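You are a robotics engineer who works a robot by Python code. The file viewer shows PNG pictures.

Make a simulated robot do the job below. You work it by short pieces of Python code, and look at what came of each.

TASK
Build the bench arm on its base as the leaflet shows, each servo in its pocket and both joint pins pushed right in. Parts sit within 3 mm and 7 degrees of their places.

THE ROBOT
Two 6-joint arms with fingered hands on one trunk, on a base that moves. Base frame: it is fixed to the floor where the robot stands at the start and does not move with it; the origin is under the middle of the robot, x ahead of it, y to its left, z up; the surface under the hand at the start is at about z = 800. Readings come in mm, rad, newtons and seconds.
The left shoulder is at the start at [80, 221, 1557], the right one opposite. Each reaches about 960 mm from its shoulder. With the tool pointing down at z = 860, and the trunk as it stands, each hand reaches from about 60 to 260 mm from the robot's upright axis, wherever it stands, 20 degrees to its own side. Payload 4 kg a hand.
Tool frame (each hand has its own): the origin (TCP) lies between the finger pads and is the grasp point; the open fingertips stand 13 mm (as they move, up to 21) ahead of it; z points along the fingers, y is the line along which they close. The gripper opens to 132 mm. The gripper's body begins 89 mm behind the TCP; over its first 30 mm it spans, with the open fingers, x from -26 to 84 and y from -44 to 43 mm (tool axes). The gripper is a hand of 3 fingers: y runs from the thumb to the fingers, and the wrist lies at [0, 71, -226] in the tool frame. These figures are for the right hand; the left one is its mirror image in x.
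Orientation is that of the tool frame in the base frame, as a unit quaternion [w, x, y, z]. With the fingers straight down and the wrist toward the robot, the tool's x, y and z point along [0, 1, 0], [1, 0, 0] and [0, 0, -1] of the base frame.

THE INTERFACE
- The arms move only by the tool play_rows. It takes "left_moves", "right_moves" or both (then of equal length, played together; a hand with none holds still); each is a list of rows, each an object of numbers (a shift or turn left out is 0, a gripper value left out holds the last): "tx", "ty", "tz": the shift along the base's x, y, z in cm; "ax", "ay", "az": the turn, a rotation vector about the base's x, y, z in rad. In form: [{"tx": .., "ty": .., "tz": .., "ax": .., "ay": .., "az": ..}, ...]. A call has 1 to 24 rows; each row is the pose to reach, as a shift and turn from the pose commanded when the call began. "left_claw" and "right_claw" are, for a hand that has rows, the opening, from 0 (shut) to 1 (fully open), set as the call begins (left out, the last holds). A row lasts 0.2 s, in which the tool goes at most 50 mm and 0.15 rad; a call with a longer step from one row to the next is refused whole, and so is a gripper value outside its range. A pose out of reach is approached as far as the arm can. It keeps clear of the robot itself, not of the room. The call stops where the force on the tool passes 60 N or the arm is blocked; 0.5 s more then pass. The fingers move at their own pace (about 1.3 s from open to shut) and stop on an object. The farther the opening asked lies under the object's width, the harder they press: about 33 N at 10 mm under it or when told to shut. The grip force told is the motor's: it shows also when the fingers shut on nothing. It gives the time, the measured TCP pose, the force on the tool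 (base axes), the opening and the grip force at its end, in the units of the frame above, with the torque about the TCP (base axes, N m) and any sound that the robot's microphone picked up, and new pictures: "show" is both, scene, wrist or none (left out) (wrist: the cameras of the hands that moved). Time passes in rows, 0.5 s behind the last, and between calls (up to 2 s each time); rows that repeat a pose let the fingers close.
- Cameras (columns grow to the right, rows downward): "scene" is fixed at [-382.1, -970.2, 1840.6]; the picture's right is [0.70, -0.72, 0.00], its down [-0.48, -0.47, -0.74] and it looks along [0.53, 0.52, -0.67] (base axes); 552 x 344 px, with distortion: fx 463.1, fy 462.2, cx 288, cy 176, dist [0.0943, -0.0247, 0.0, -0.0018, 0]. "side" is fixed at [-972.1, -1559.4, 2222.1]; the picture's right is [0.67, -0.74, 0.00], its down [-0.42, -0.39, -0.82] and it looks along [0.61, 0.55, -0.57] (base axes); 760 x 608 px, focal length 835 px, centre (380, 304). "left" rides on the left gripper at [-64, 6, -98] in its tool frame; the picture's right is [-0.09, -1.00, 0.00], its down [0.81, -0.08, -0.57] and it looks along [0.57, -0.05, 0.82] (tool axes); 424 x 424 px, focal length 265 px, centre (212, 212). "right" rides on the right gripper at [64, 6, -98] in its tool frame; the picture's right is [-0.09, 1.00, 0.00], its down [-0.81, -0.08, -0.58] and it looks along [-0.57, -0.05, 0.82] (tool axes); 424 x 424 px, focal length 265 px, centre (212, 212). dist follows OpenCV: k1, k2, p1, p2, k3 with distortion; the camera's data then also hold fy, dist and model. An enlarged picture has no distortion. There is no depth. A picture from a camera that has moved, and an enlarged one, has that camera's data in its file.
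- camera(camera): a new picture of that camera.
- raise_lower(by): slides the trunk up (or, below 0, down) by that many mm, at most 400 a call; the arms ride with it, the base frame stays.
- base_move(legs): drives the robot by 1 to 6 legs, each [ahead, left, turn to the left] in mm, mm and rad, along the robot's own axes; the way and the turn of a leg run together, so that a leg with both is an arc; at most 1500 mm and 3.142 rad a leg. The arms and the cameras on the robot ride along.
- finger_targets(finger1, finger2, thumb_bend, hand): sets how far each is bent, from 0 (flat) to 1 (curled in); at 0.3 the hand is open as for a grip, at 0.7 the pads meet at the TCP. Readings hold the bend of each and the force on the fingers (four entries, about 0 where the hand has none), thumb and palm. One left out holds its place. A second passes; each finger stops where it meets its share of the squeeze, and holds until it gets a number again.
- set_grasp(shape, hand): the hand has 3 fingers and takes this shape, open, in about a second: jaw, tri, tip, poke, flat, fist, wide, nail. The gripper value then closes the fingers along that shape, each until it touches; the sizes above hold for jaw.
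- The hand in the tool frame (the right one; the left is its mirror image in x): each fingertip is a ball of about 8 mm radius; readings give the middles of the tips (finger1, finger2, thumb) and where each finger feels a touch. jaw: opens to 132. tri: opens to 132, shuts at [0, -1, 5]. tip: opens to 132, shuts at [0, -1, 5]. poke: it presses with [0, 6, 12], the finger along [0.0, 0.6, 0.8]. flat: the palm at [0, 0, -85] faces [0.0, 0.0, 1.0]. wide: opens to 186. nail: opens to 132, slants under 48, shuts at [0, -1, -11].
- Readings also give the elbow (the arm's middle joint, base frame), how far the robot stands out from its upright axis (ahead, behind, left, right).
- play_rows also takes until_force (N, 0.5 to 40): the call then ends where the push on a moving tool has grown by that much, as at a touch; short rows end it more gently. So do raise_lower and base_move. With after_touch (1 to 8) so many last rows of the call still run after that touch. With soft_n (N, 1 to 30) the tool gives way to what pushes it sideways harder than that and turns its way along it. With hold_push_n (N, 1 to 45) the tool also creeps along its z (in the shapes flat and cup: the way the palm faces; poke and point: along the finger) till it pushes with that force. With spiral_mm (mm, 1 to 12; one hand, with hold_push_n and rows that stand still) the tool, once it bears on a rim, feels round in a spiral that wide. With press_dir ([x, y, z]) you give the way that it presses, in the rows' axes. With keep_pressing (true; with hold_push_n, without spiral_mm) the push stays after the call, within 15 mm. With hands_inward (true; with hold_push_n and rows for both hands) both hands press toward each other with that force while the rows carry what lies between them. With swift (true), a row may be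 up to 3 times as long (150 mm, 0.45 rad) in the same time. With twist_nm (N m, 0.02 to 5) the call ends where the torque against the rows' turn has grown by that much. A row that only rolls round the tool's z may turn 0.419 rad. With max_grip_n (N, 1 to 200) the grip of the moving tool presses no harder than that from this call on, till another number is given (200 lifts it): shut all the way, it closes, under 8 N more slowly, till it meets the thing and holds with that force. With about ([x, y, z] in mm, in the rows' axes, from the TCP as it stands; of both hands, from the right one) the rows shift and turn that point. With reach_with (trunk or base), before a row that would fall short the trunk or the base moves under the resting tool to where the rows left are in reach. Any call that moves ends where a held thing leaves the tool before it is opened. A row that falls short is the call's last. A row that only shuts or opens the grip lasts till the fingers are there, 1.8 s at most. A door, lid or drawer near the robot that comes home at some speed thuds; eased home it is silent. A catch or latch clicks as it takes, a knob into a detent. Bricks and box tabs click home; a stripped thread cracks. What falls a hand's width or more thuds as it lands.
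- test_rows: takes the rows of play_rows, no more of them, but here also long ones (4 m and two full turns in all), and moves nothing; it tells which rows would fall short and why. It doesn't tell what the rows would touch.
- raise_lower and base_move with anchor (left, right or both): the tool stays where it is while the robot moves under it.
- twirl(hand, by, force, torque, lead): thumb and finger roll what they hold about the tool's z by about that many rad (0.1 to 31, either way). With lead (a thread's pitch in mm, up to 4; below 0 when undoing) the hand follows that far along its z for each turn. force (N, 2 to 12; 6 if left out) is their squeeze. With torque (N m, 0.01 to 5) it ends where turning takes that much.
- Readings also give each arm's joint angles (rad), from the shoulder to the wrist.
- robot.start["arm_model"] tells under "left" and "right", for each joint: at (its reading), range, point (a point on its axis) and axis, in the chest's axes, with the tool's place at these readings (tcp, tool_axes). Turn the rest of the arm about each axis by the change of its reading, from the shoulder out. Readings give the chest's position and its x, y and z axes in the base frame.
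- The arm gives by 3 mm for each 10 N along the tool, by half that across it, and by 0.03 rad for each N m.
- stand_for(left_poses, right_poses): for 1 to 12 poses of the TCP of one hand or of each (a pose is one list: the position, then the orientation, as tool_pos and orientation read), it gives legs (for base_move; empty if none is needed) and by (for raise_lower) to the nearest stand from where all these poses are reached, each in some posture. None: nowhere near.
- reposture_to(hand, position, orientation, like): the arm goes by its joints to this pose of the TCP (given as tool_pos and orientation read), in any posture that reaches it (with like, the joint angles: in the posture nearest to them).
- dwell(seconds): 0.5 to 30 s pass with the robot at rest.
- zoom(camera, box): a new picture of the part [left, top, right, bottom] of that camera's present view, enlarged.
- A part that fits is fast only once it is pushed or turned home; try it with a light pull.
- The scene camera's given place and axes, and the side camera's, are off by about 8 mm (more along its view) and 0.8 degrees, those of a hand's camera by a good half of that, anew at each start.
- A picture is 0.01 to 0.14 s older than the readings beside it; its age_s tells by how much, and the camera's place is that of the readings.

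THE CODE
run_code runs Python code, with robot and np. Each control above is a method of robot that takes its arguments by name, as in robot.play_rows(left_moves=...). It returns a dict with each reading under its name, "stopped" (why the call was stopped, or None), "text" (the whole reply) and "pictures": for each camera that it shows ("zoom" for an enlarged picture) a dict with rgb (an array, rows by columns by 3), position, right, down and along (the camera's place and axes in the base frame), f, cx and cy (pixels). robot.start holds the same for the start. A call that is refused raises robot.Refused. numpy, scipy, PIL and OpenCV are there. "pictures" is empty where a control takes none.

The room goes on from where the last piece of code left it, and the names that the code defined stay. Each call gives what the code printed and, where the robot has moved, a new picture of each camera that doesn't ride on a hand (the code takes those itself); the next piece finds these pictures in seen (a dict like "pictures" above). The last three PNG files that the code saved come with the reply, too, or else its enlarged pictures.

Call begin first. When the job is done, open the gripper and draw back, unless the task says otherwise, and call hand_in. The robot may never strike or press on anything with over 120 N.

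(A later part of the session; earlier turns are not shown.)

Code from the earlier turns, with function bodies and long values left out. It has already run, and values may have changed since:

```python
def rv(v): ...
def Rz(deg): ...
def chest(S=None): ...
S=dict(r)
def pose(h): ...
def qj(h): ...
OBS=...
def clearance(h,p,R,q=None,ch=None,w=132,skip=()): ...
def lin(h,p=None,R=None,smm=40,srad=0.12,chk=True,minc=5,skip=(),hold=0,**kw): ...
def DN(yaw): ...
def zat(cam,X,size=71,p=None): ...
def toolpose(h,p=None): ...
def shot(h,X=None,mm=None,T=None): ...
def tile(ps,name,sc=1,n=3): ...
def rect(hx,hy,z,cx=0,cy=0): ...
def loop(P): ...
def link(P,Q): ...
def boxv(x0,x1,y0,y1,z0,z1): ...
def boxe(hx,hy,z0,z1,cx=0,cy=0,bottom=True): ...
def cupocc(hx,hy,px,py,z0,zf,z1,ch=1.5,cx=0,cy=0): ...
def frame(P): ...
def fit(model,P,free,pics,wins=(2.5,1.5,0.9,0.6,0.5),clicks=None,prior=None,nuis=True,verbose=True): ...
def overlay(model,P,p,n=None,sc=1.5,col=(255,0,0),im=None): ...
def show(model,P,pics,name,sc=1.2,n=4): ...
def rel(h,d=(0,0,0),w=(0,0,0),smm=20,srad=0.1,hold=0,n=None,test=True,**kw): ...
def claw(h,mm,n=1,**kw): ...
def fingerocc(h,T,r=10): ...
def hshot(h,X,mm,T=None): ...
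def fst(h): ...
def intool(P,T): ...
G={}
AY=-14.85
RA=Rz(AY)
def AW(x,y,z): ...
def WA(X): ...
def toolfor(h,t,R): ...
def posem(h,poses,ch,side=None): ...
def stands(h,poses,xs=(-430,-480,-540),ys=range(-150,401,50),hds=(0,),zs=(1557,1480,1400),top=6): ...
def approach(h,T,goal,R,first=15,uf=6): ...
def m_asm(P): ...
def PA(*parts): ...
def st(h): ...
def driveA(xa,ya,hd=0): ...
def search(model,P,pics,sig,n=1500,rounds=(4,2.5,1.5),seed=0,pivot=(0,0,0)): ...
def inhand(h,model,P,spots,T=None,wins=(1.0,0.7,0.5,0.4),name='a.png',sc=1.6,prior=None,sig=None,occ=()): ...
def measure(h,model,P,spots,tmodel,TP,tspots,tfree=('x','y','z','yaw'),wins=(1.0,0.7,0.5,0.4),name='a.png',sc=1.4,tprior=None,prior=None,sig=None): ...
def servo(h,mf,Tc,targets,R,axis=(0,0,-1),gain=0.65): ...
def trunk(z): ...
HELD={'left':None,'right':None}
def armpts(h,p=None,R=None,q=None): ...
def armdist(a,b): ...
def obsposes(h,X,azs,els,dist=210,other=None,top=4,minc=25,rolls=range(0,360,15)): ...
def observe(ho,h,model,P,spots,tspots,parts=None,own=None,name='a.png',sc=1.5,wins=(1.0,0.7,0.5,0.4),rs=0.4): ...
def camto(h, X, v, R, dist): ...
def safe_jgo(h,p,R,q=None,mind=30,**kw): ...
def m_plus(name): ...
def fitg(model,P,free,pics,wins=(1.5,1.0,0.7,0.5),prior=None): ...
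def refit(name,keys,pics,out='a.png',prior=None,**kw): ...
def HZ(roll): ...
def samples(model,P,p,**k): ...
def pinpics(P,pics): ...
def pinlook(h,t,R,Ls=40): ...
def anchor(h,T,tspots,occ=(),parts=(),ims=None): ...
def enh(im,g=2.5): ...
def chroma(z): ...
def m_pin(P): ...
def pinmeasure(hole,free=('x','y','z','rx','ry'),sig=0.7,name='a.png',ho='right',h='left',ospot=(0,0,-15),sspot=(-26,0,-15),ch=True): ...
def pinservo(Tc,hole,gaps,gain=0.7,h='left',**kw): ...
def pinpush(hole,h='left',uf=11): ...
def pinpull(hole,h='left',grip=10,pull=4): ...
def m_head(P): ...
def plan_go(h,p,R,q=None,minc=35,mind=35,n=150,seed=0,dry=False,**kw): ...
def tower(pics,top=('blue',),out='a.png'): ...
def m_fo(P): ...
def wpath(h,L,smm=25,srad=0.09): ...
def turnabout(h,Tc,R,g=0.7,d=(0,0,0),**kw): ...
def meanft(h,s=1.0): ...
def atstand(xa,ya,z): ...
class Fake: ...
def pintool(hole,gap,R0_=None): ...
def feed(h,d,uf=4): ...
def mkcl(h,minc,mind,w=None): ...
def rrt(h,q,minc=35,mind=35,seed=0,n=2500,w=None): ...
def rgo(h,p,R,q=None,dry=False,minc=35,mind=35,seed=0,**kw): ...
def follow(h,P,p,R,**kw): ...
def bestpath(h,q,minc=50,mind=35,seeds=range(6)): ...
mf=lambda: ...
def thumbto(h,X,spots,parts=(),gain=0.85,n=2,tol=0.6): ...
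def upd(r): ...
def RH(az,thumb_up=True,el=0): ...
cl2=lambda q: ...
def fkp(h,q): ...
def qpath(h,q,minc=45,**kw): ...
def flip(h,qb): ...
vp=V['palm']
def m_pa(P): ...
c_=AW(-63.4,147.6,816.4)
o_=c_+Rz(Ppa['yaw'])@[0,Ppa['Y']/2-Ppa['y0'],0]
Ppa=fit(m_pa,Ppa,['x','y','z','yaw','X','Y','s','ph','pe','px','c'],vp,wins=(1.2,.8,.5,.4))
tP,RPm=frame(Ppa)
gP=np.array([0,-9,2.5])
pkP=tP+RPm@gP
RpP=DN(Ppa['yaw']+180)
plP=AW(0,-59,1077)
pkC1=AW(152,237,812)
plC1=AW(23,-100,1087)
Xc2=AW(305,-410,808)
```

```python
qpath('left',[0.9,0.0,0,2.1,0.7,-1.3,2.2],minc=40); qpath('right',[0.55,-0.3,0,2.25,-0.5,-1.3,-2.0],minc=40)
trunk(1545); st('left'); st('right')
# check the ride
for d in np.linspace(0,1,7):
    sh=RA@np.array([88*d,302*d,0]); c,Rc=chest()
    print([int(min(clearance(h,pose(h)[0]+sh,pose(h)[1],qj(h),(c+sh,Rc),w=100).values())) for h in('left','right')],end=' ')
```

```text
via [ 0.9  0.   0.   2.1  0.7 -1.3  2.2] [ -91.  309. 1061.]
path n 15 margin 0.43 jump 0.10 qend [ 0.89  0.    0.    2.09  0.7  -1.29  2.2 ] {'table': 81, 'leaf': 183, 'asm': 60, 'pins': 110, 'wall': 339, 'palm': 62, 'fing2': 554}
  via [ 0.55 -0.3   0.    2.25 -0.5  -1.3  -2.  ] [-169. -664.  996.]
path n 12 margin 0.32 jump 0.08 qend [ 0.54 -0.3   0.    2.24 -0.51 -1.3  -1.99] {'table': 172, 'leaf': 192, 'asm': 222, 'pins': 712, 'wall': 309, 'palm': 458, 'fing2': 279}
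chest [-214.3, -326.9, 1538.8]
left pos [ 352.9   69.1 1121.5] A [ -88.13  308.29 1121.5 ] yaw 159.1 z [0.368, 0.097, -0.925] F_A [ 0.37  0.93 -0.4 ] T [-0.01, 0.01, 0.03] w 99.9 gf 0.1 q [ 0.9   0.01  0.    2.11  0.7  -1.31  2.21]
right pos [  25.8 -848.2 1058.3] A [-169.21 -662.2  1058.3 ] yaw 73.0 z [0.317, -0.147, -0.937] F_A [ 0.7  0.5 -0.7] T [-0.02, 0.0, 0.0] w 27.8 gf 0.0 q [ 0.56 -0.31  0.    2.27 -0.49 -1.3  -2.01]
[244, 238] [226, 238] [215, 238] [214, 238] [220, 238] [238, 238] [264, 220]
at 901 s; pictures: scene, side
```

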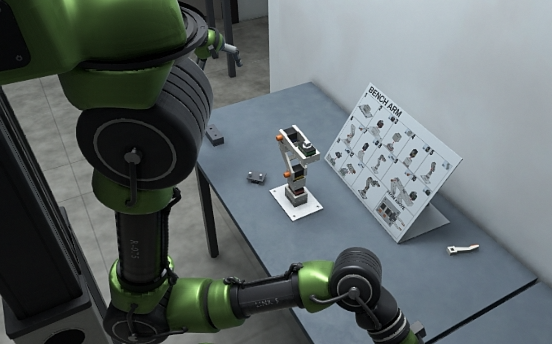

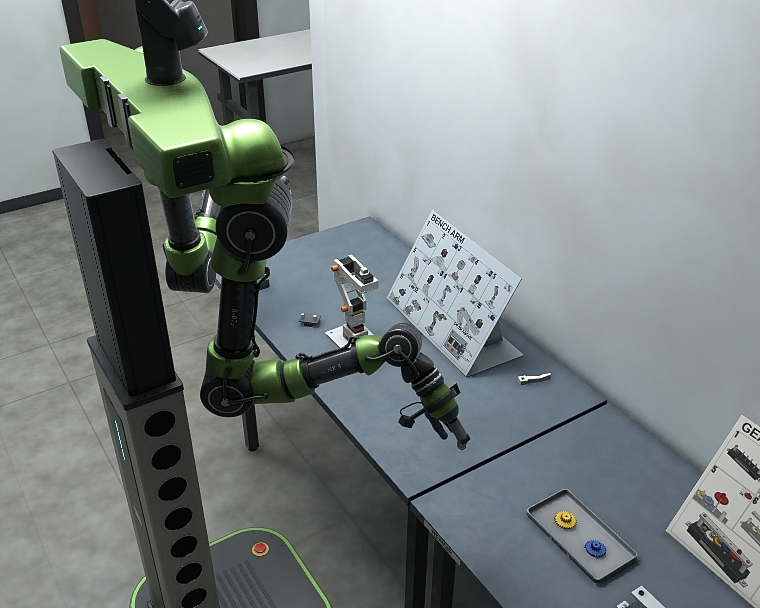

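```python
driveA(-538,80); driveA(-452,80)
claw('left',78)
m,Qs=posem('left',[(pkP+[0,0,55],RpP)],chest()); print(m,Qs)
P=bestpath('left',Qs[0],minc=25); follow('left',P,pkP+[0,0,55],RpP); st('left')
T=toolpose('left'); zp=[hshot('left',tP+RPm@[0,-9,3],80,T)]
Q=dict(Ppa); Q.pop('_N',None); Q=search(m_pa,Q,zp,dict(x=1.5,y=1.5,yaw=1),n=400)
Q=fit(m_pa,Q,['x','y','z','yaw'],zp,wins=(1.5,1,.7,.5),nuis=False,prior=dict(z=(817,0.7))); tile([zp[0],overlay(m_pa,Q,zp[0],None,1)],'a.png',2)
```

```text
robot (array([-140.63,  -39.8 ]), np.float64(-15.052103406771815)) [-136.5, -40.9, -0.262] None
A [-537.26   76.54    0.  ]
robot (array([-58.83, -54.5 ]), np.float64(-15.05763620263055)) [-52.9, -55.8, -0.266] None
A [-454.42   83.3     0.  ]
0.4017315545084621 [array([-0.38, -0.26,  0.  ,  1.75,  0.34, -0.85,  2.6 ])]
  via [-0.38 -0.26  0.    1.75  0.34 -0.85  2.6 ] [-62. 148. 875.]
path n 16 margin 0.40 jump 0.09 qend [-0.38 -0.26  0.    1.75  0.34 -0.85  2.6 ] {'table': 62, 'leaf': 190, 'asm': 49, 'pins': 146, 'wall': 277, 'palm': 26, 'fing2': 579}
left pos [333.5 -94.2 874.1] A [-65.03 145.47 874.1 ] yaw 120.1 z [0.006, -0.007, -1.0] F_A [ 0.37 -0.63 -0.2 ] T [0.04, 0.01, 0.01] w 78.1 gf 0.1 q [-0.4  -0.28  0.    1.75  0.33 -0.84  2.62]
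x=343.56±0.06 y=-88.39±0.08 z=817.41±0.27 yaw=-60.04±0.13 | inl ['199/247'] | nuis max 0.0
at 911 s; pictures: scene, side, a.png
```

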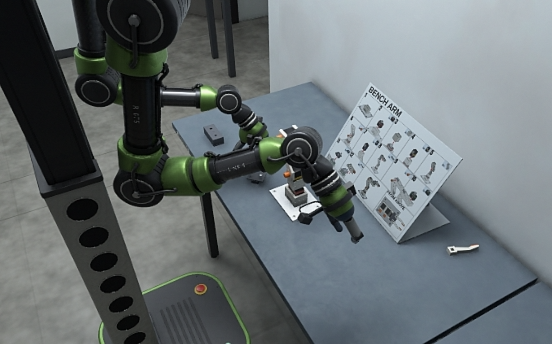

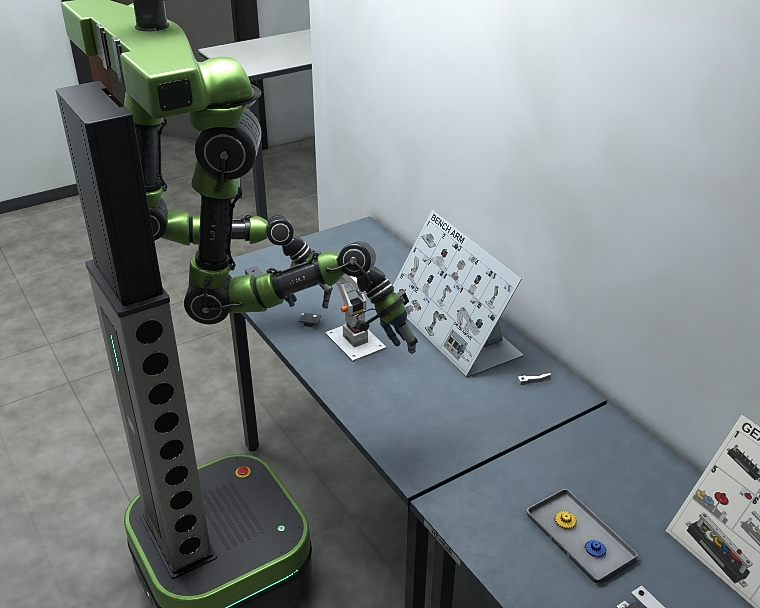

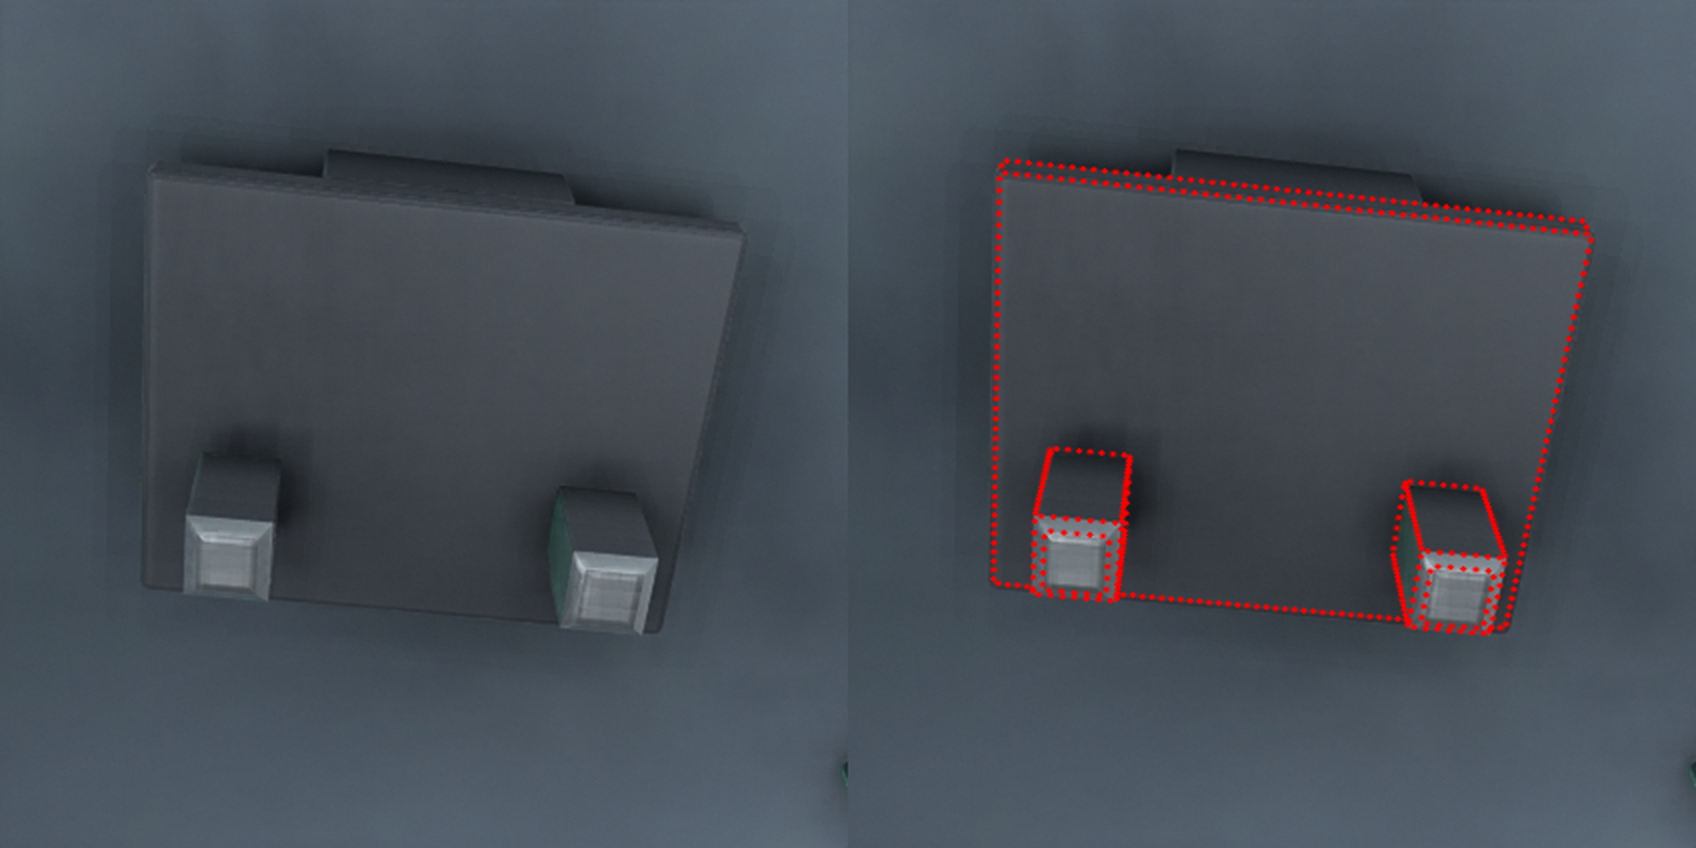

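```python
Ppa.update({k:Q[k] for k in('x','y','z','yaw')}); tP,RPm=frame(Ppa); RpP=DN(Ppa['yaw']+180); gP=np.array([0,-7,2.3])
approach('left',T,tP+RPm@gP,RpP,first=22,uf=4)
T=toolpose('left'); zp.append(hshot('left',tP+RPm@[0,-9,3],80,T))
Q=dict(Ppa); Q.pop('_N',None); Q=fit(m_pa,Q,['x','y','z','yaw','X','Y','s','ph','pe','px','c','t'],vp+zp,wins=(1.2,.8,.5,.4),prior=dict(px=(18,0.1),s=(8,0.1)))
Ppa.update({k:Q[k] for k in('X','Y','s','ph','pe','px','c','t')})
G['left']=intool(Q,T); sp_pa=[((0,-9,3),80)]; Q,zs=inhand('left',m_pa,Ppa,sp_pa,T=T,sig=1.0,prior=dict(rx=(0,0.3),ry=(0,0.3)))
```

```text
approach [  5.22   2.27 -54.13] [ 0.34  0.28 -0.2 ]
left pos [339.6 -90.  821.4] A [-60.21 151.1  821.4 ] yaw 119.7 z [-0.004, 0.001, -1.0] F_A [-0.19 -0.05  0.7 ] T [-0.02, -0.01, 0.0] w 78.1 gf 0.0 q [-0.37 -0.23  0.    1.55  0.41 -0.72  2.5 ]
x=343.68±0.24 y=-88.08±0.22 z=817.72±0.47 yaw=-59.96±0.06 X=55.08±0.13 Y=41.30±0.10 s=7.90±0.04 ph=17.41±0.12 pe=11.71±0.05 px=17.87±0.04 c=0.99±0.05 t=4.17±0.14 | inl ['244/279', '224/284', '251/284', '233/276', '189/247', '185/245'] | nuis max 1.8
x=0.30±0.08 y=0.56±0.12 z=1.17±0.22 yaw=-0.07±0.20 rx=-0.05±0.22 ry=0.02±0.23 | inl ['175/245'] | nuis max 0.0
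  in tool [-5.32 -1.07  2.56] axes [[-0.005, -1.0, 0.001], [-1.0, 0.005, 0.003], [-0.003, -0.001, -1.0]]
at 914 s; pictures: scene, side, a.png
```

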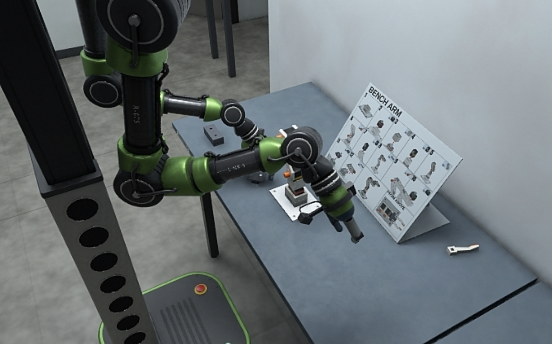

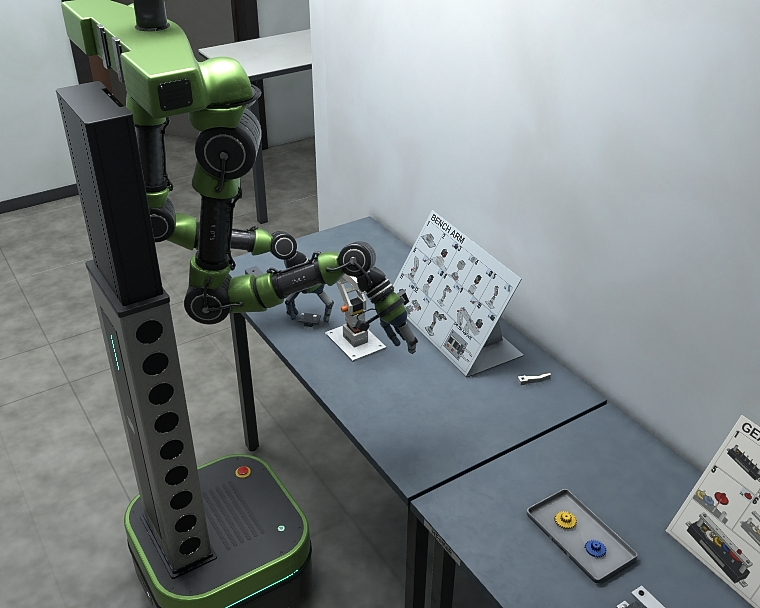

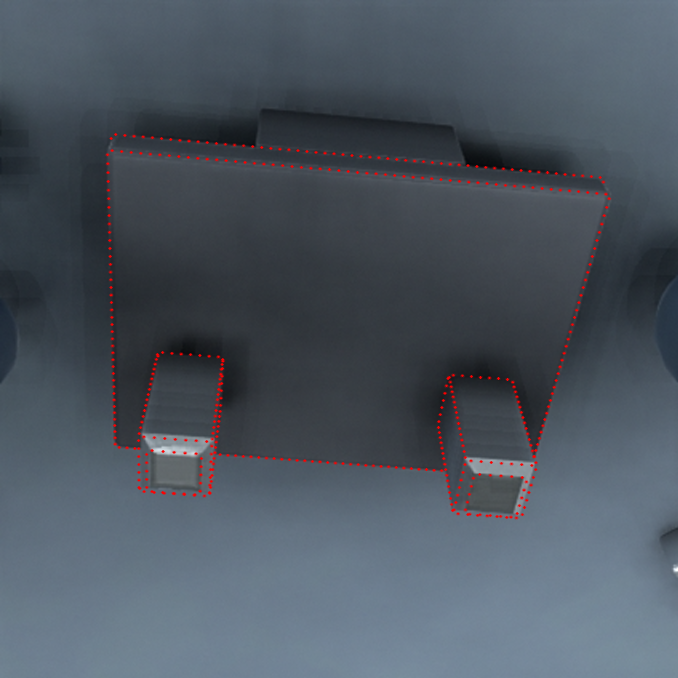

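```python
rel('left',T[1]@[2.6,-0.9,0.2],hold=2); T2=toolpose('left'); G['left']=intool(Q,T2)
Q,zs=inhand('left',m_pa,Ppa,sp_pa,T=T2,sig=0.8,prior=dict(rx=(0,0.3),ry=(0,0.3)),name=None)
claw('left',60,1); claw('left',0,1,max_grip_n=7); claw('left',0,3); fst('left'); claw('left',0,3,max_grip_n=20); fst('left'); print(S['left_touch'])
rel('left',[0,0,15],smm=4); rel('left',[0,0,45],smm=15,hold=2); fst('left')
Q,zs=inhand('left',m_pa,Ppa,sp_pa,sig=1.8)
```

```text
x=-1.19±0.07 y=-0.16±0.11 z=-0.41±0.21 yaw=0.05±0.19 rx=-0.09±0.22 ry=0.03±0.22 | inl ['163/246'] | nuis max 0.0
  in tool [-7.99  0.61  2.03] axes [[-0.006, -1.0, -0.0], [-1.0, 0.006, 0.003], [-0.003, 0.0, -1.0]]
  fingers [3.5, 3.4, 0.0, 0.0, 6.7, 0.0] [[-11.2, 33.2, 4.2], [12.0, 33.8, 4.4], [0.3, -34.6, 3.5]] w 52.0 gf 7.4 F [0.5, -0.7, 0.3]
  fingers [10.1, 9.6, 0.0, 0.0, 19.5, 0.1] [[-11.2, 33.2, 4.2], [12.0, 33.8, 4.4], [0.1, -34.1, 3.3]] w 51.0 gf 20.1 F [-0.7, -1.0, -0.1]
[[-12.2, 27.8, 5.6], [11.9, 28.0, 5.2], [0.2, -28.6, 3.2]]
  fingers [10.0, 9.5, 0.0, 0.0, 19.6, 0.0] [[-11.2, 33.2, 4.2], [12.0, 33.8, 4.4], [0.1, -34.1, 3.3]] w 51.0 gf 20.3 F [-0.6, 0.2, -0.1]
x=0.60±0.09 y=-0.74±0.13 z=-0.09±0.22 yaw=0.11±0.25 rx=-0.98±0.26 ry=-1.52±0.33 | inl ['177/222'] | nuis max 0.0
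  in tool [-7.26  0.    2.11] axes [[-0.009, -1.0, -0.017], [-1.0, 0.008, 0.029], [-0.029, 0.017, -0.999]]
at 922 s; pictures: scene, side, a.png
```

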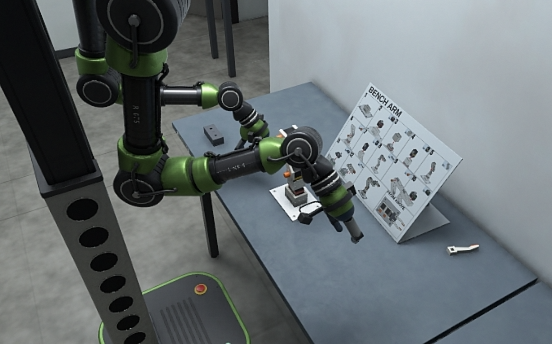

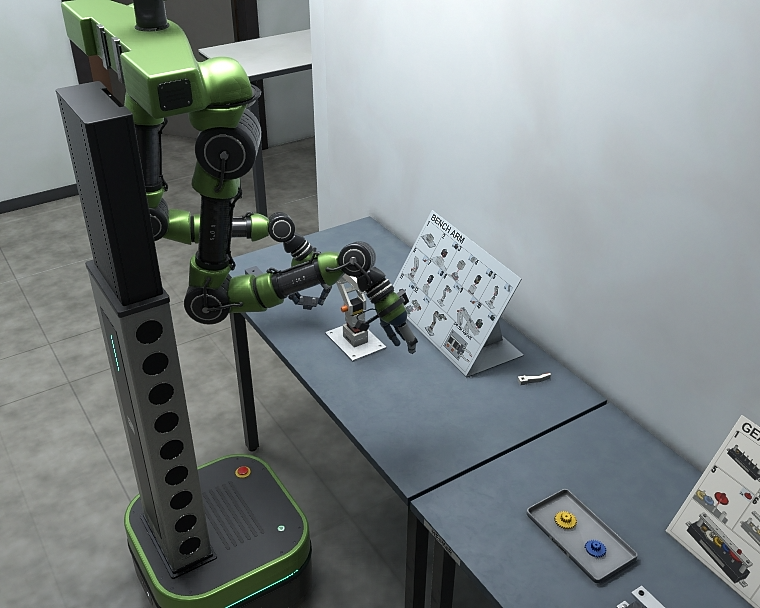

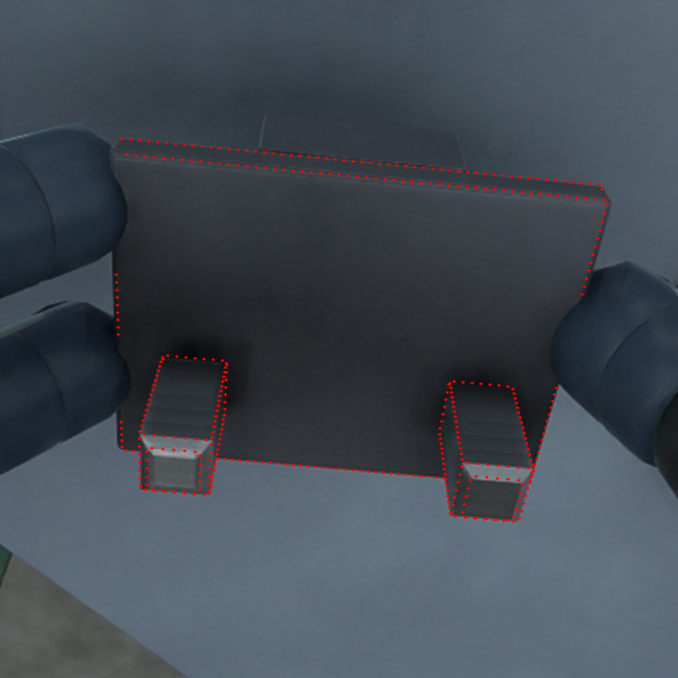

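```python
OBS.pop('palm'); HELD['left']=np.array([[x,y,-6,14.] for x in(-15,0,15) for y in(0,-19)])
tPm=np.array([-0.2,-49.9,1074.3]); RT=RA@Rz(-0.2)
pp,Rq=toolfor('left',AW(tPm[0],tPm[1],1150),RT); m,Qs=posem('left',[(pp,Rq)],chest()); print(WA(pp),m,Qs)
print(armdist(armpts('left',pp,Rq,Qs[0]),armpts('right')))
P=bestpath('left',Qs[0],minc=50); follow('left',P,pp,Rq); fst('left')
Q,zs=inhand('left',m_pa,Ppa,sp_pa,sig=1.5)
oth=[armpts('left')]+[armpts('left',pp-[0,0,75],Rq,posem('left',[(pp-[0,0,75],Rq)],chest())[1][0])]
ob=obsposes('right',AW(0,-55,1135),azs=(0,20,40,60,80,100),els=(-40,-25),dist=230,other=oth,top=10)
```

```text
[  -0.22  -57.2  1151.98] 0.29488711392450395 [array([-0.87,  0.39,  0.  ,  1.82, -0.51, -1.71, -2.49])]
141.60339909562714
  via [-0.35 -0.2   0.    1.92 -0.08 -0.96  1.5 ] [  96.  242. 1029.]
  via [-0.77  0.27  0.    1.8  -0.18 -1.4  -1.01] [  58. -164. 1167.]
  via [-0.87  0.39  0.    1.82 -0.51 -1.71 -2.49] [   2.  -57. 1152.]
path n 13 margin 0.50 jump 0.10 qend [-0.34 -0.2   0.    1.91 -0.07 -0.95  1.49] {'table': 60, 'leaf': 188, 'asm': 51, 'pins': 173, 'wall': 266, 'fing2': 587}
path n 25 margin 0.62 jump 0.11 qend [-0.76  0.27  0.    1.79 -0.19 -1.39 -1.02] {'table': 203, 'leaf': 149, 'asm': 51, 'pins': 290, 'wall': 205, 'fing2': 437}
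path n 15 margin 0.29 jump 0.11 qend [-0.86  0.38  0.    1.83 -0.51 -1.71 -2.49] {'table': 314, 'leaf': 245, 'asm': 53, 'pins': 357, 'wall': 306, 'fing2': 441}
  fingers [10.4, 10.2, 0.0, 0.0, 20.5, 0.0] [[-11.5, 33.0, 4.7], [12.5, 33.7, 5.3], [-0.7, -33.5, 3.1]] w 51.3 gf 19.9 F [0.4, 0.5, -0.2]
x=0.28±0.07 y=0.05±0.11 z=-0.02±0.23 yaw=-0.17±0.23 rx=0.11±0.27 ry=0.50±0.38 | inl ['188/223'] | nuis max 0.0
  in tool [-7.31 -0.28  2.12] axes [[-0.006, -1.0, -0.015], [-1.0, 0.006, 0.021], [-0.021, 0.015, -1.0]]
az 100 el -25 roll 90 m 0.43 cl 74 arm 61 [ 0.62  0.09  0.    1.38 -1.51  1.58 -0.43] [  18.35 -154.08 1084.  ]
az 80 el -25 roll 90 m 0.53 cl 82 arm 59 [ 0.71 -0.09  0.    1.66 -1.73  1.48 -0.07] [ -18.   -154.11 1083.94]
az 60 el -25 roll 105 m 0.36 cl 56 arm 49 [ 0.73 -0.14  0.    1.72  1.17 -1.62 -2.64] [ -53.01 -141.29 1085.01]
az 80 el -25 roll 75 m 0.62 cl 76 arm 56 [ 0.74 -0.17  0.    1.69 -1.56  1.38 -0.32] [ -17.04 -154.28 1083.93]
az 80 el -25 roll 105 m 0.41 cl 68 arm 58 [ 0.67 -0.    0.    1.59 -1.85  1.6   0.14] [ -18.95 -154.06 1084.18]
az 100 el -25 roll 75 m 0.46 cl 64 arm 57 [ 0.65  0.04  0.    1.37 -1.32  1.55 -0.67] [  19.27 -154.07 1084.32]
az 80 el -25 roll 60 m 0.68 cl 63 arm 54 [ 0.75 -0.23  0.    1.67 -1.37  1.33 -0.6 ] [ -16.13 -154.54 1084.16]
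az 40 el -25 roll 90 m 0.43 cl 40 arm 40 [ 0.8  -0.36  0.    1.87  1.16 -1.51 -2.44] [ -79.85 -117.76 1085.62]
az 80 el -25 roll 45 m 0.67 cl 52 arm 51 [ 0.75 -0.26  0.    1.62 -1.14  1.34 -0.91] [ -15.33 -154.89 1084.59]
az 100 el -25 roll 60 m 0.44 cl 52 arm 53 [ 0.65  0.01  0.    1.31 -1.12  1.57 -0.92] [  20.09 -154.17 1084.83]
at 935 s; pictures: scene, side, a.png
```

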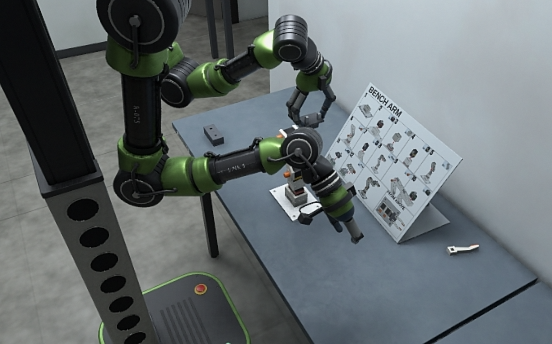

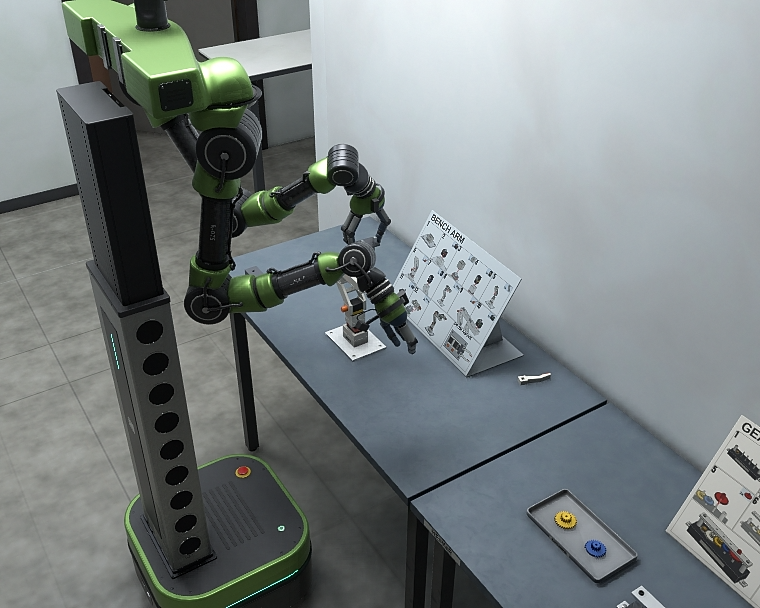

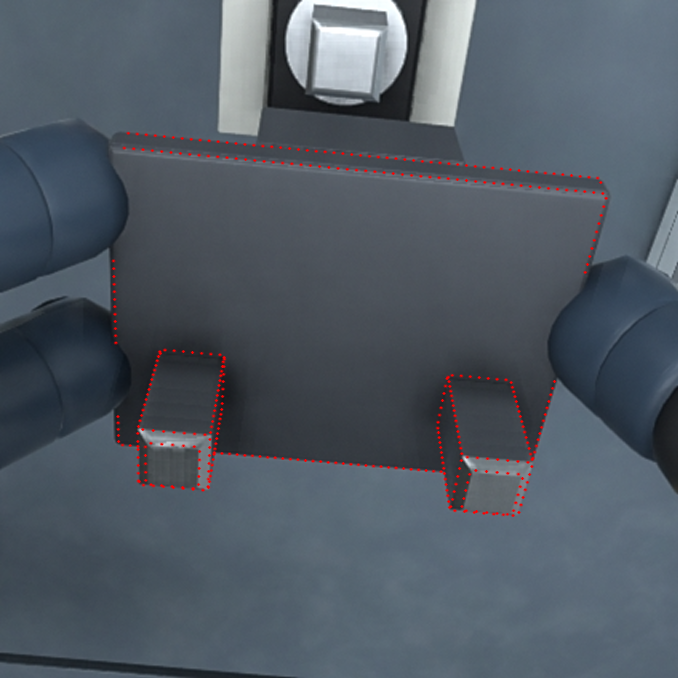

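```python
o=[t for t in ob if t[1]==60 and t[3]==105][0]
claw('right',100)
P=bestpath('right',o[7],minc=40,mind=30); follow('right',P,o[8],o[9]); st('right')
def bothshots():
    T=toolpose('left'); Q,zs=inhand('left',m_pa,Ppa,sp_pa,T=T,name=None); t,R=frame(Q); z=hshot('right',t+R@[0,-9,-3],75); z['occ']=z['occ']+fingerocc('left',T); return (t,R),z
UV=[bothshots()]
tile([shot('right'),UV[0][1]],'a.png',2)
```

```text
via [ 0.73 -0.14  0.    1.72  1.17 -1.62 -2.64] [ -52. -140. 1085.]
path n 16 margin 0.33 jump 0.11 qend [ 0.73 -0.14  0.    1.72  1.17 -1.62 -2.64] {'table': 157, 'leaf': 241, 'asm': 54, 'pins': 552, 'wall': 393, 'fing2': 352}
right pos [ 271.7 -374.  1084. ] A [ -53.05 -140.82 1084.  ] yaw 160.0 z [0.34, 0.941, -0.003] F_A [ 0.11 -0.8   0.1 ] T [0.01, -0.02, 0.01] w 98.7 gf 0.2 q [ 0.74 -0.15  0.    1.73  1.18 -1.64 -2.64]
x=-0.01±0.07 y=-0.00±0.12 z=0.02±0.25 yaw=-0.02±0.25 rx=0.02±0.30 ry=0.06±0.42 | inl ['177/223'] | nuis max 0.0
  in tool [-7.31 -0.27  2.11] axes [[-0.005, -1.0, -0.015], [-1.0, 0.005, 0.02], [-0.02, 0.015, -1.0]]
at 941 s; pictures: scene, side, a.png
```

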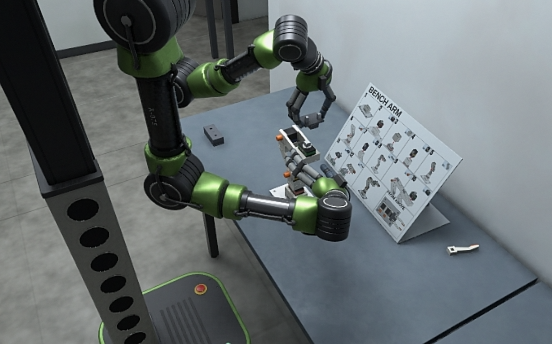

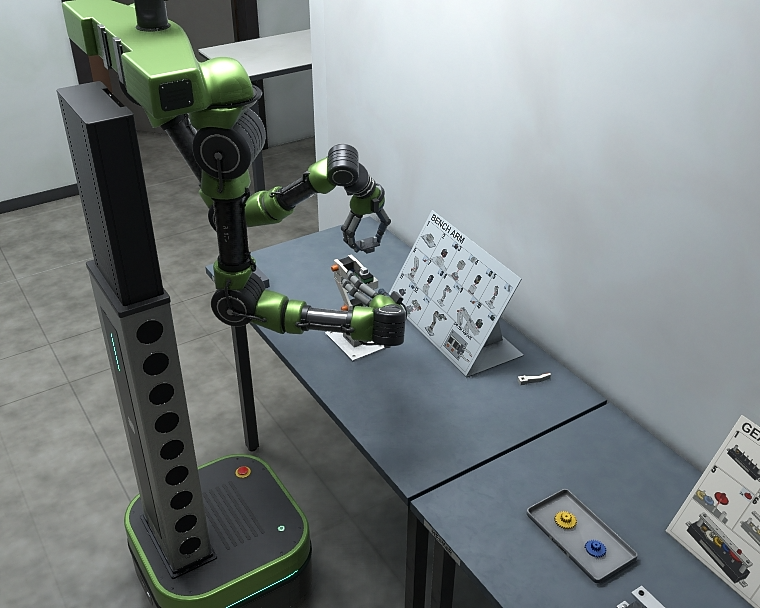

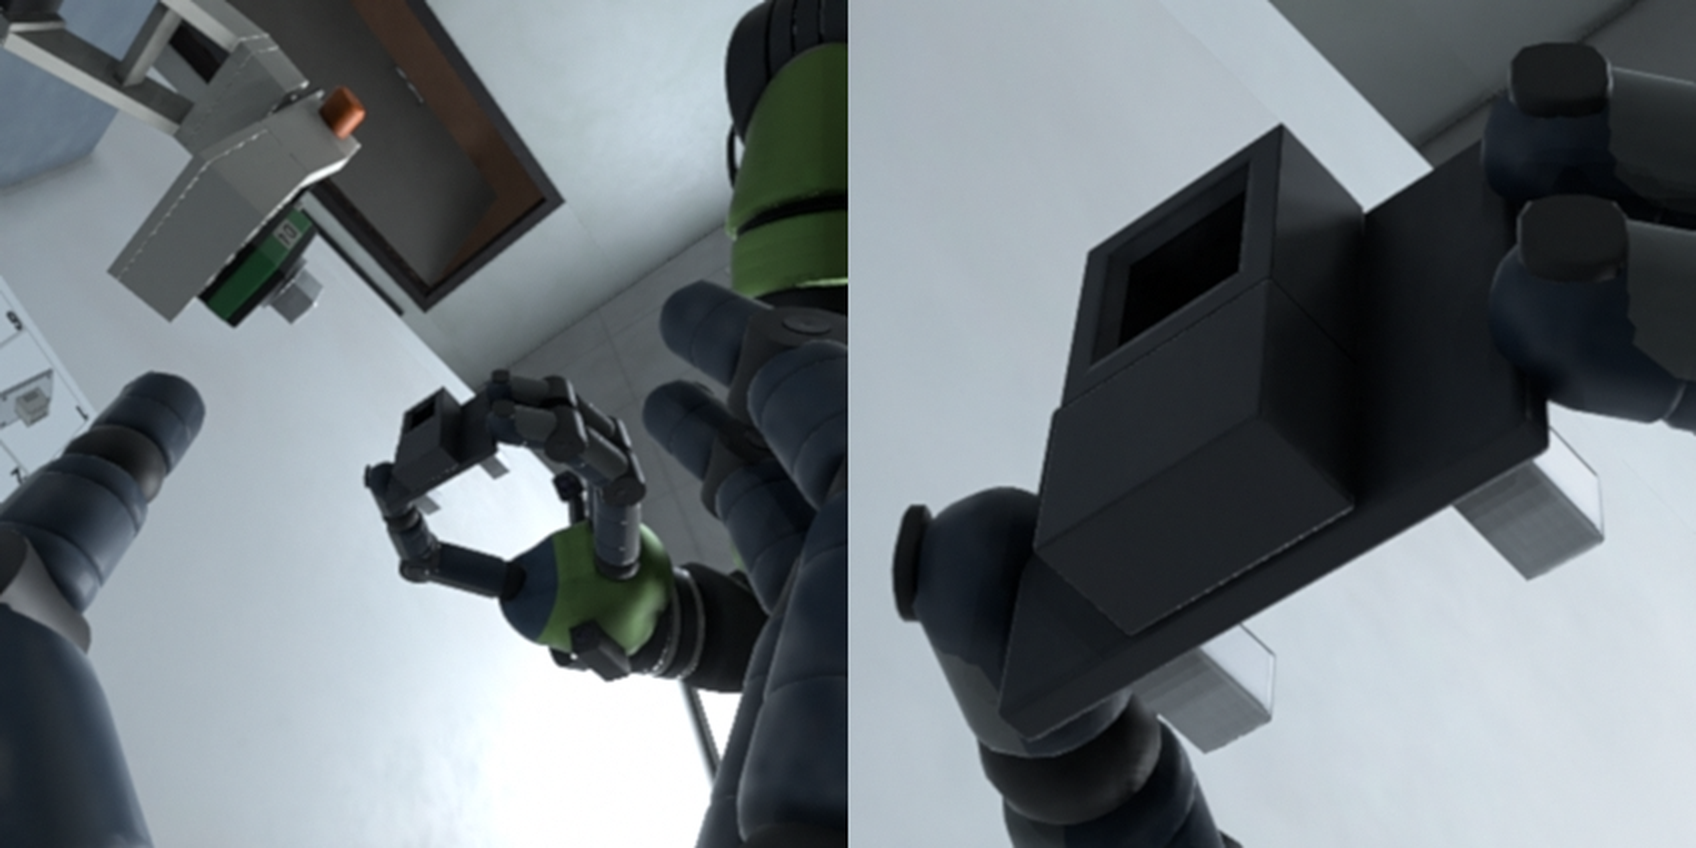

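```python
p0,R0l=pose('left'); ax=np.cross([0,0,-1.],RA@[-0.5,-0.866,0]); Rt_=rv(ax*np.radians(35))@R0l
lin('left',p0+[0,0,10],Rt_,smm=15,hold=2); UV.append(bothshots())
lin('left',p0,R0l,smm=15,hold=2)
def m_pu(P):
    E,O=m_pa(dict(P,under=0)); k=P['k']/2; H=P['H']; y0=P['y0']; y1=y0-P['Y']; t=P['t']; q=P['q']/2; cs=P['cs']; ys=P['ys']; fx=P['fx']/2
    E+=loop(rect(k,k,-H,0,ys))+link(rect(k,k,-H,0,ys)[2:],rect(k,k,-t,0,ys)[2:])+loop(rect(q,q,-H+cs,0,ys))+loop(rect(q+cs,q+cs,-H,0,ys))
    a,b=rect(fx,(ys-k-y1)/2,-H,0,(ys-k+y1)/2),rect(fx,(ys-k-y1)/2,-t,0,(ys-k+y1)/2); E+=loop(a)+link(a[:2],b[:2])
    fl=np.diag([1,1,-1.]); O+=[v@fl for v in cupocc(k,k,q,q,t,t+.5,H,cs,0,ys)]+[boxv(-fx,fx,y1,ys-k,-H,-t)]
    return E,O
def gam(z,g=0.55): return dict(z,rgb=(255*(np.asarray(z['rgb'])/255.)**g).astype(np.uint8))
Ppa.update(k=22.6,H=18,q=14.6,cs=2,ys=0,fx=22.6); ims=[]
for F,z in UV:
    z=gam(z); Q=dict(Ppa,x=0,y=0,z=0,yaw=0,rx=0,ry=0,F=F); Q.pop('_N',None); Q=search(m_pu,Q,[z],dict(x=1.5,y=1.5,z=1.5),n=500)
    Q=fit(m_pu,Q,['x','y','z','yaw','rx','ry','k','H','q','cs','ys','fx'],[z],nuis=False,wins=(1.2,.8,.5,.4),prior=dict(rx=(0,.6),ry=(0,.6),yaw=(0,.6),x=(0,1.5),y=(0,1.5),z=(0,1.5))); ims.append(overlay(m_pu,Q,z,None,2))
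tile(ims,'a.png')
```

```text
x=0.07±0.07 y=-0.01±0.10 z=-0.16±0.20 yaw=0.05±0.22 rx=-0.24±0.27 ry=-0.23±0.31 | inl ['198/224'] | nuis max 0.0
  in tool [-7.29 -0.34  2.26] axes [[-0.006, -1.0, -0.019], [-1.0, 0.006, 0.024], [-0.024, 0.019, -1.0]]
x=-0.35±0.34 y=-0.70±0.49 z=-1.42±0.34 yaw=-0.37±0.23 rx=0.83±0.18 ry=0.31±0.15 k=22.01±0.19 H=16.70±0.12 q=13.67±0.21 cs=1.59±0.10 ys=1.71±0.26 fx=24.17±0.20 | inl ['246/331'] | nuis max 0.0
x=-0.25±0.12 y=-0.89±0.16 z=-1.81±0.43 yaw=-0.44±0.13 rx=0.86±0.32 ry=0.58±0.29 k=23.16±0.13 H=17.27±0.36 q=13.80±0.13 cs=1.52±0.09 ys=-0.73±0.13 fx=23.76±0.17 | inl ['282/305'] | nuis max 0.0
at 945 s; pictures: scene, side, a.png
```

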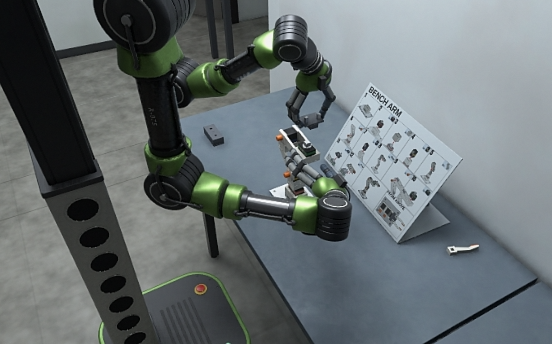

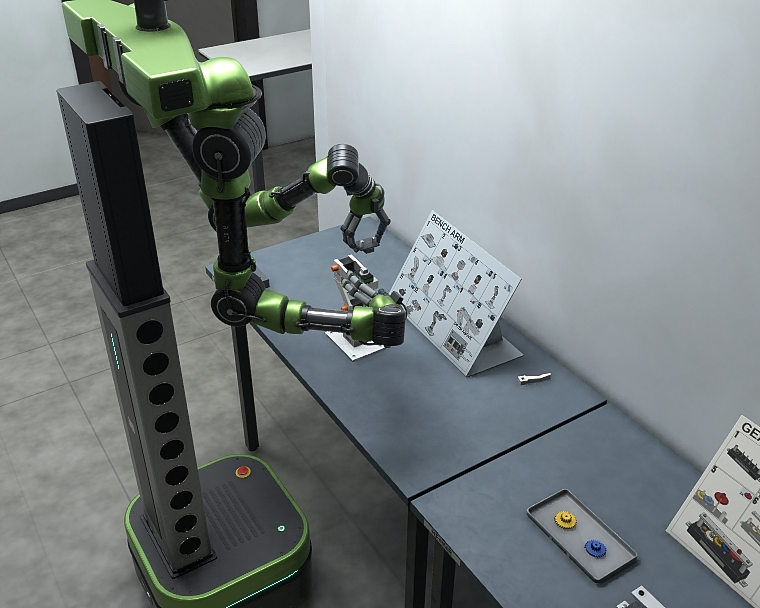

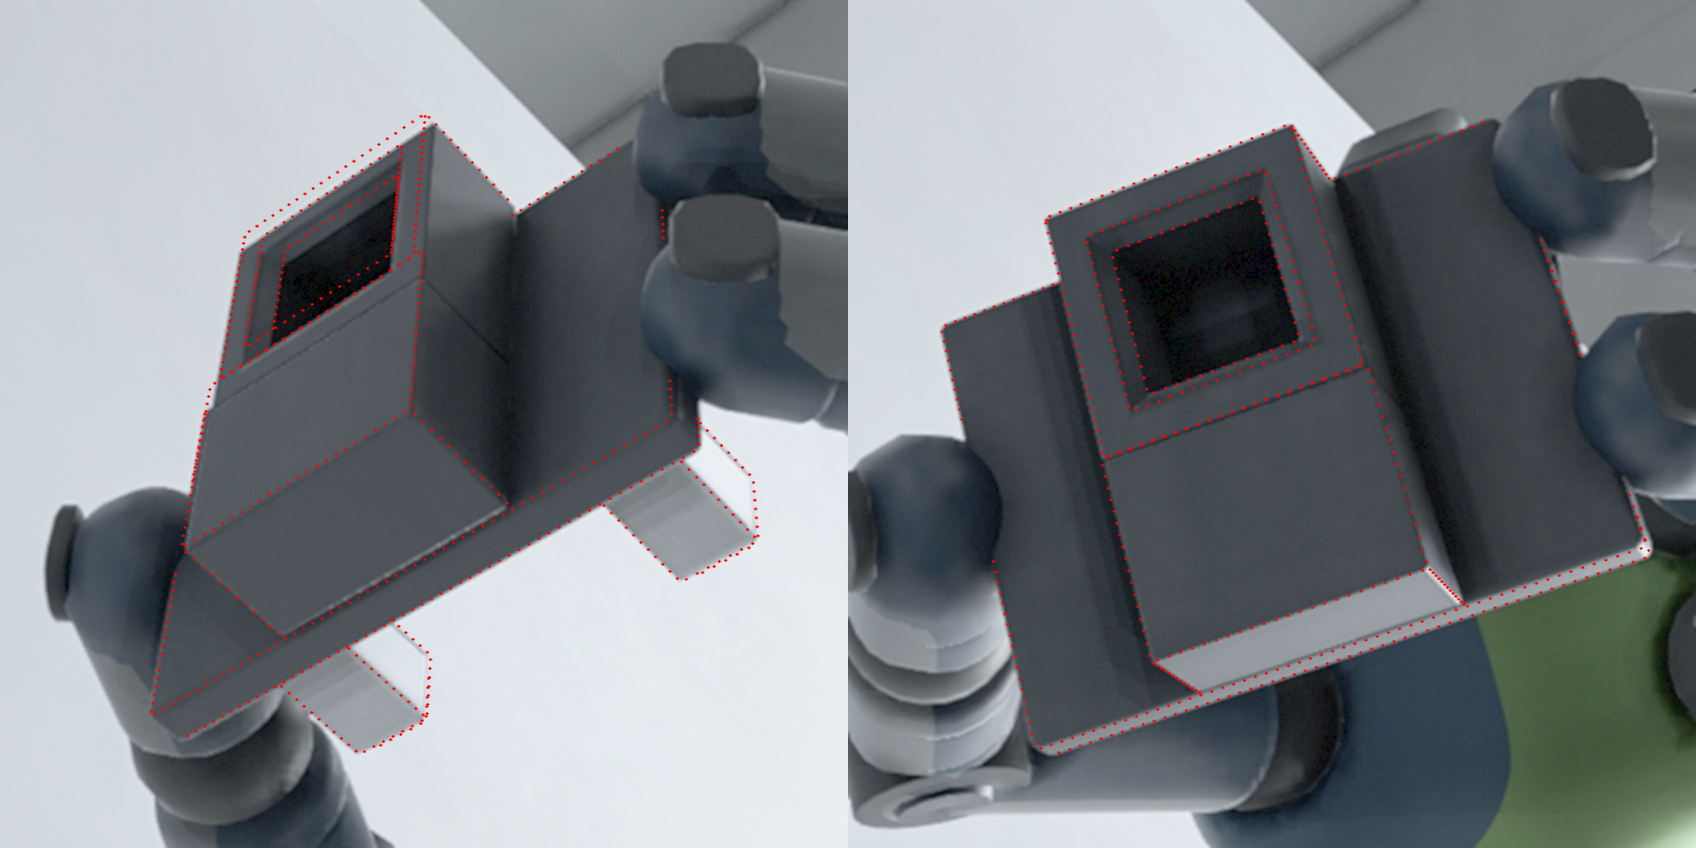

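```python
Ppa.update(y0=11.65,k=23.2,H=17.3,q=14.2,cs=1.5,ys=0,fx=23.8); G['left']=(G['left'][0]+G['left'][1]@[0,-0.65,0],G['left'][1])
mf=lambda: measure('left',m_pu,Ppa,sp_pa,m_asm,PA('fore','green','blue'),[((0,-35,1050),100)],sc=1.45)
pp,Rq=toolfor('left',AW(tPm[0],tPm[1],1125),RT); lin('left',pp,Rq,smm=12,hold=2)
Tc=mf()
Tc=servo('left',mf,Tc,[AW(tPm[0],tPm[1],z) for z in(1105,1095)],RT); st('left')
T2=observe('right','left',m_pu,Ppa,[((0,-9,-3),80)],[((0,-50,1045),90)],parts=('fore','green'),name='b.png')
```

```text
x=-0.00±0.07 y=0.08±0.09 z=0.11±0.21 yaw=-0.01±0.23 rx=0.33±0.24 ry=0.14±0.38 | inl ['199/250'] | nuis max 0.0
  in tool [-6.73 -0.34  2.14] axes [[-0.006, -1.0, -0.013], [-1.0, 0.006, 0.021], [-0.021, 0.014, -1.0]]
x=-0.60±0.04 y=-1.58±0.05 z=-1.39±0.23 yaw=0.12±0.06 | inl ['389/502'] | nuis max 0.0
  held in A: [  -0.93  -48.74 1126.59] rot(deg, A axes) [ 0.38 -0.11 -0.16]
  held A [   0.54  -49.71 1104.52] rot [0.08 0.14 0.05] inl [" ['195/251'] ", " ['346/438'] "]
  held A [   0.1   -49.46 1094.92] rot [-0.14 -0.15 -0.42] inl [" ['199/250'] ", " ['348/407'] "]
left pos [ 344.  -306.7 1096.2] A [  -0.41  -57.24 1096.2 ] yaw 164.3 z [-0.014, 0.015, -1.0] F_A [-0.55  0.89  0.6 ] T [0.04, 0.01, -0.03] w 51.3 gf 19.8 q [-0.87  0.31  0.    1.76 -0.5  -1.59 -2.42]
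x=1.57±0.25 y=2.70±0.46 z=-0.09±0.10 yaw=0.11±0.23 rx=0.34±0.15 ry=0.09±0.16 | inl ['195/324'] | nuis max 0.0
x=0.40±0.16 y=0.12±0.31 z=-0.69±0.03 yaw=-0.15±0.08 | inl ['207/467'] | nuis max 0.0
  held in A: [   1.1   -47.45 1094.83] rot(deg, A axes) [ 0.2  -0.07 -0.23]
at 949 s; pictures: scene, side, a.png, b.png
```

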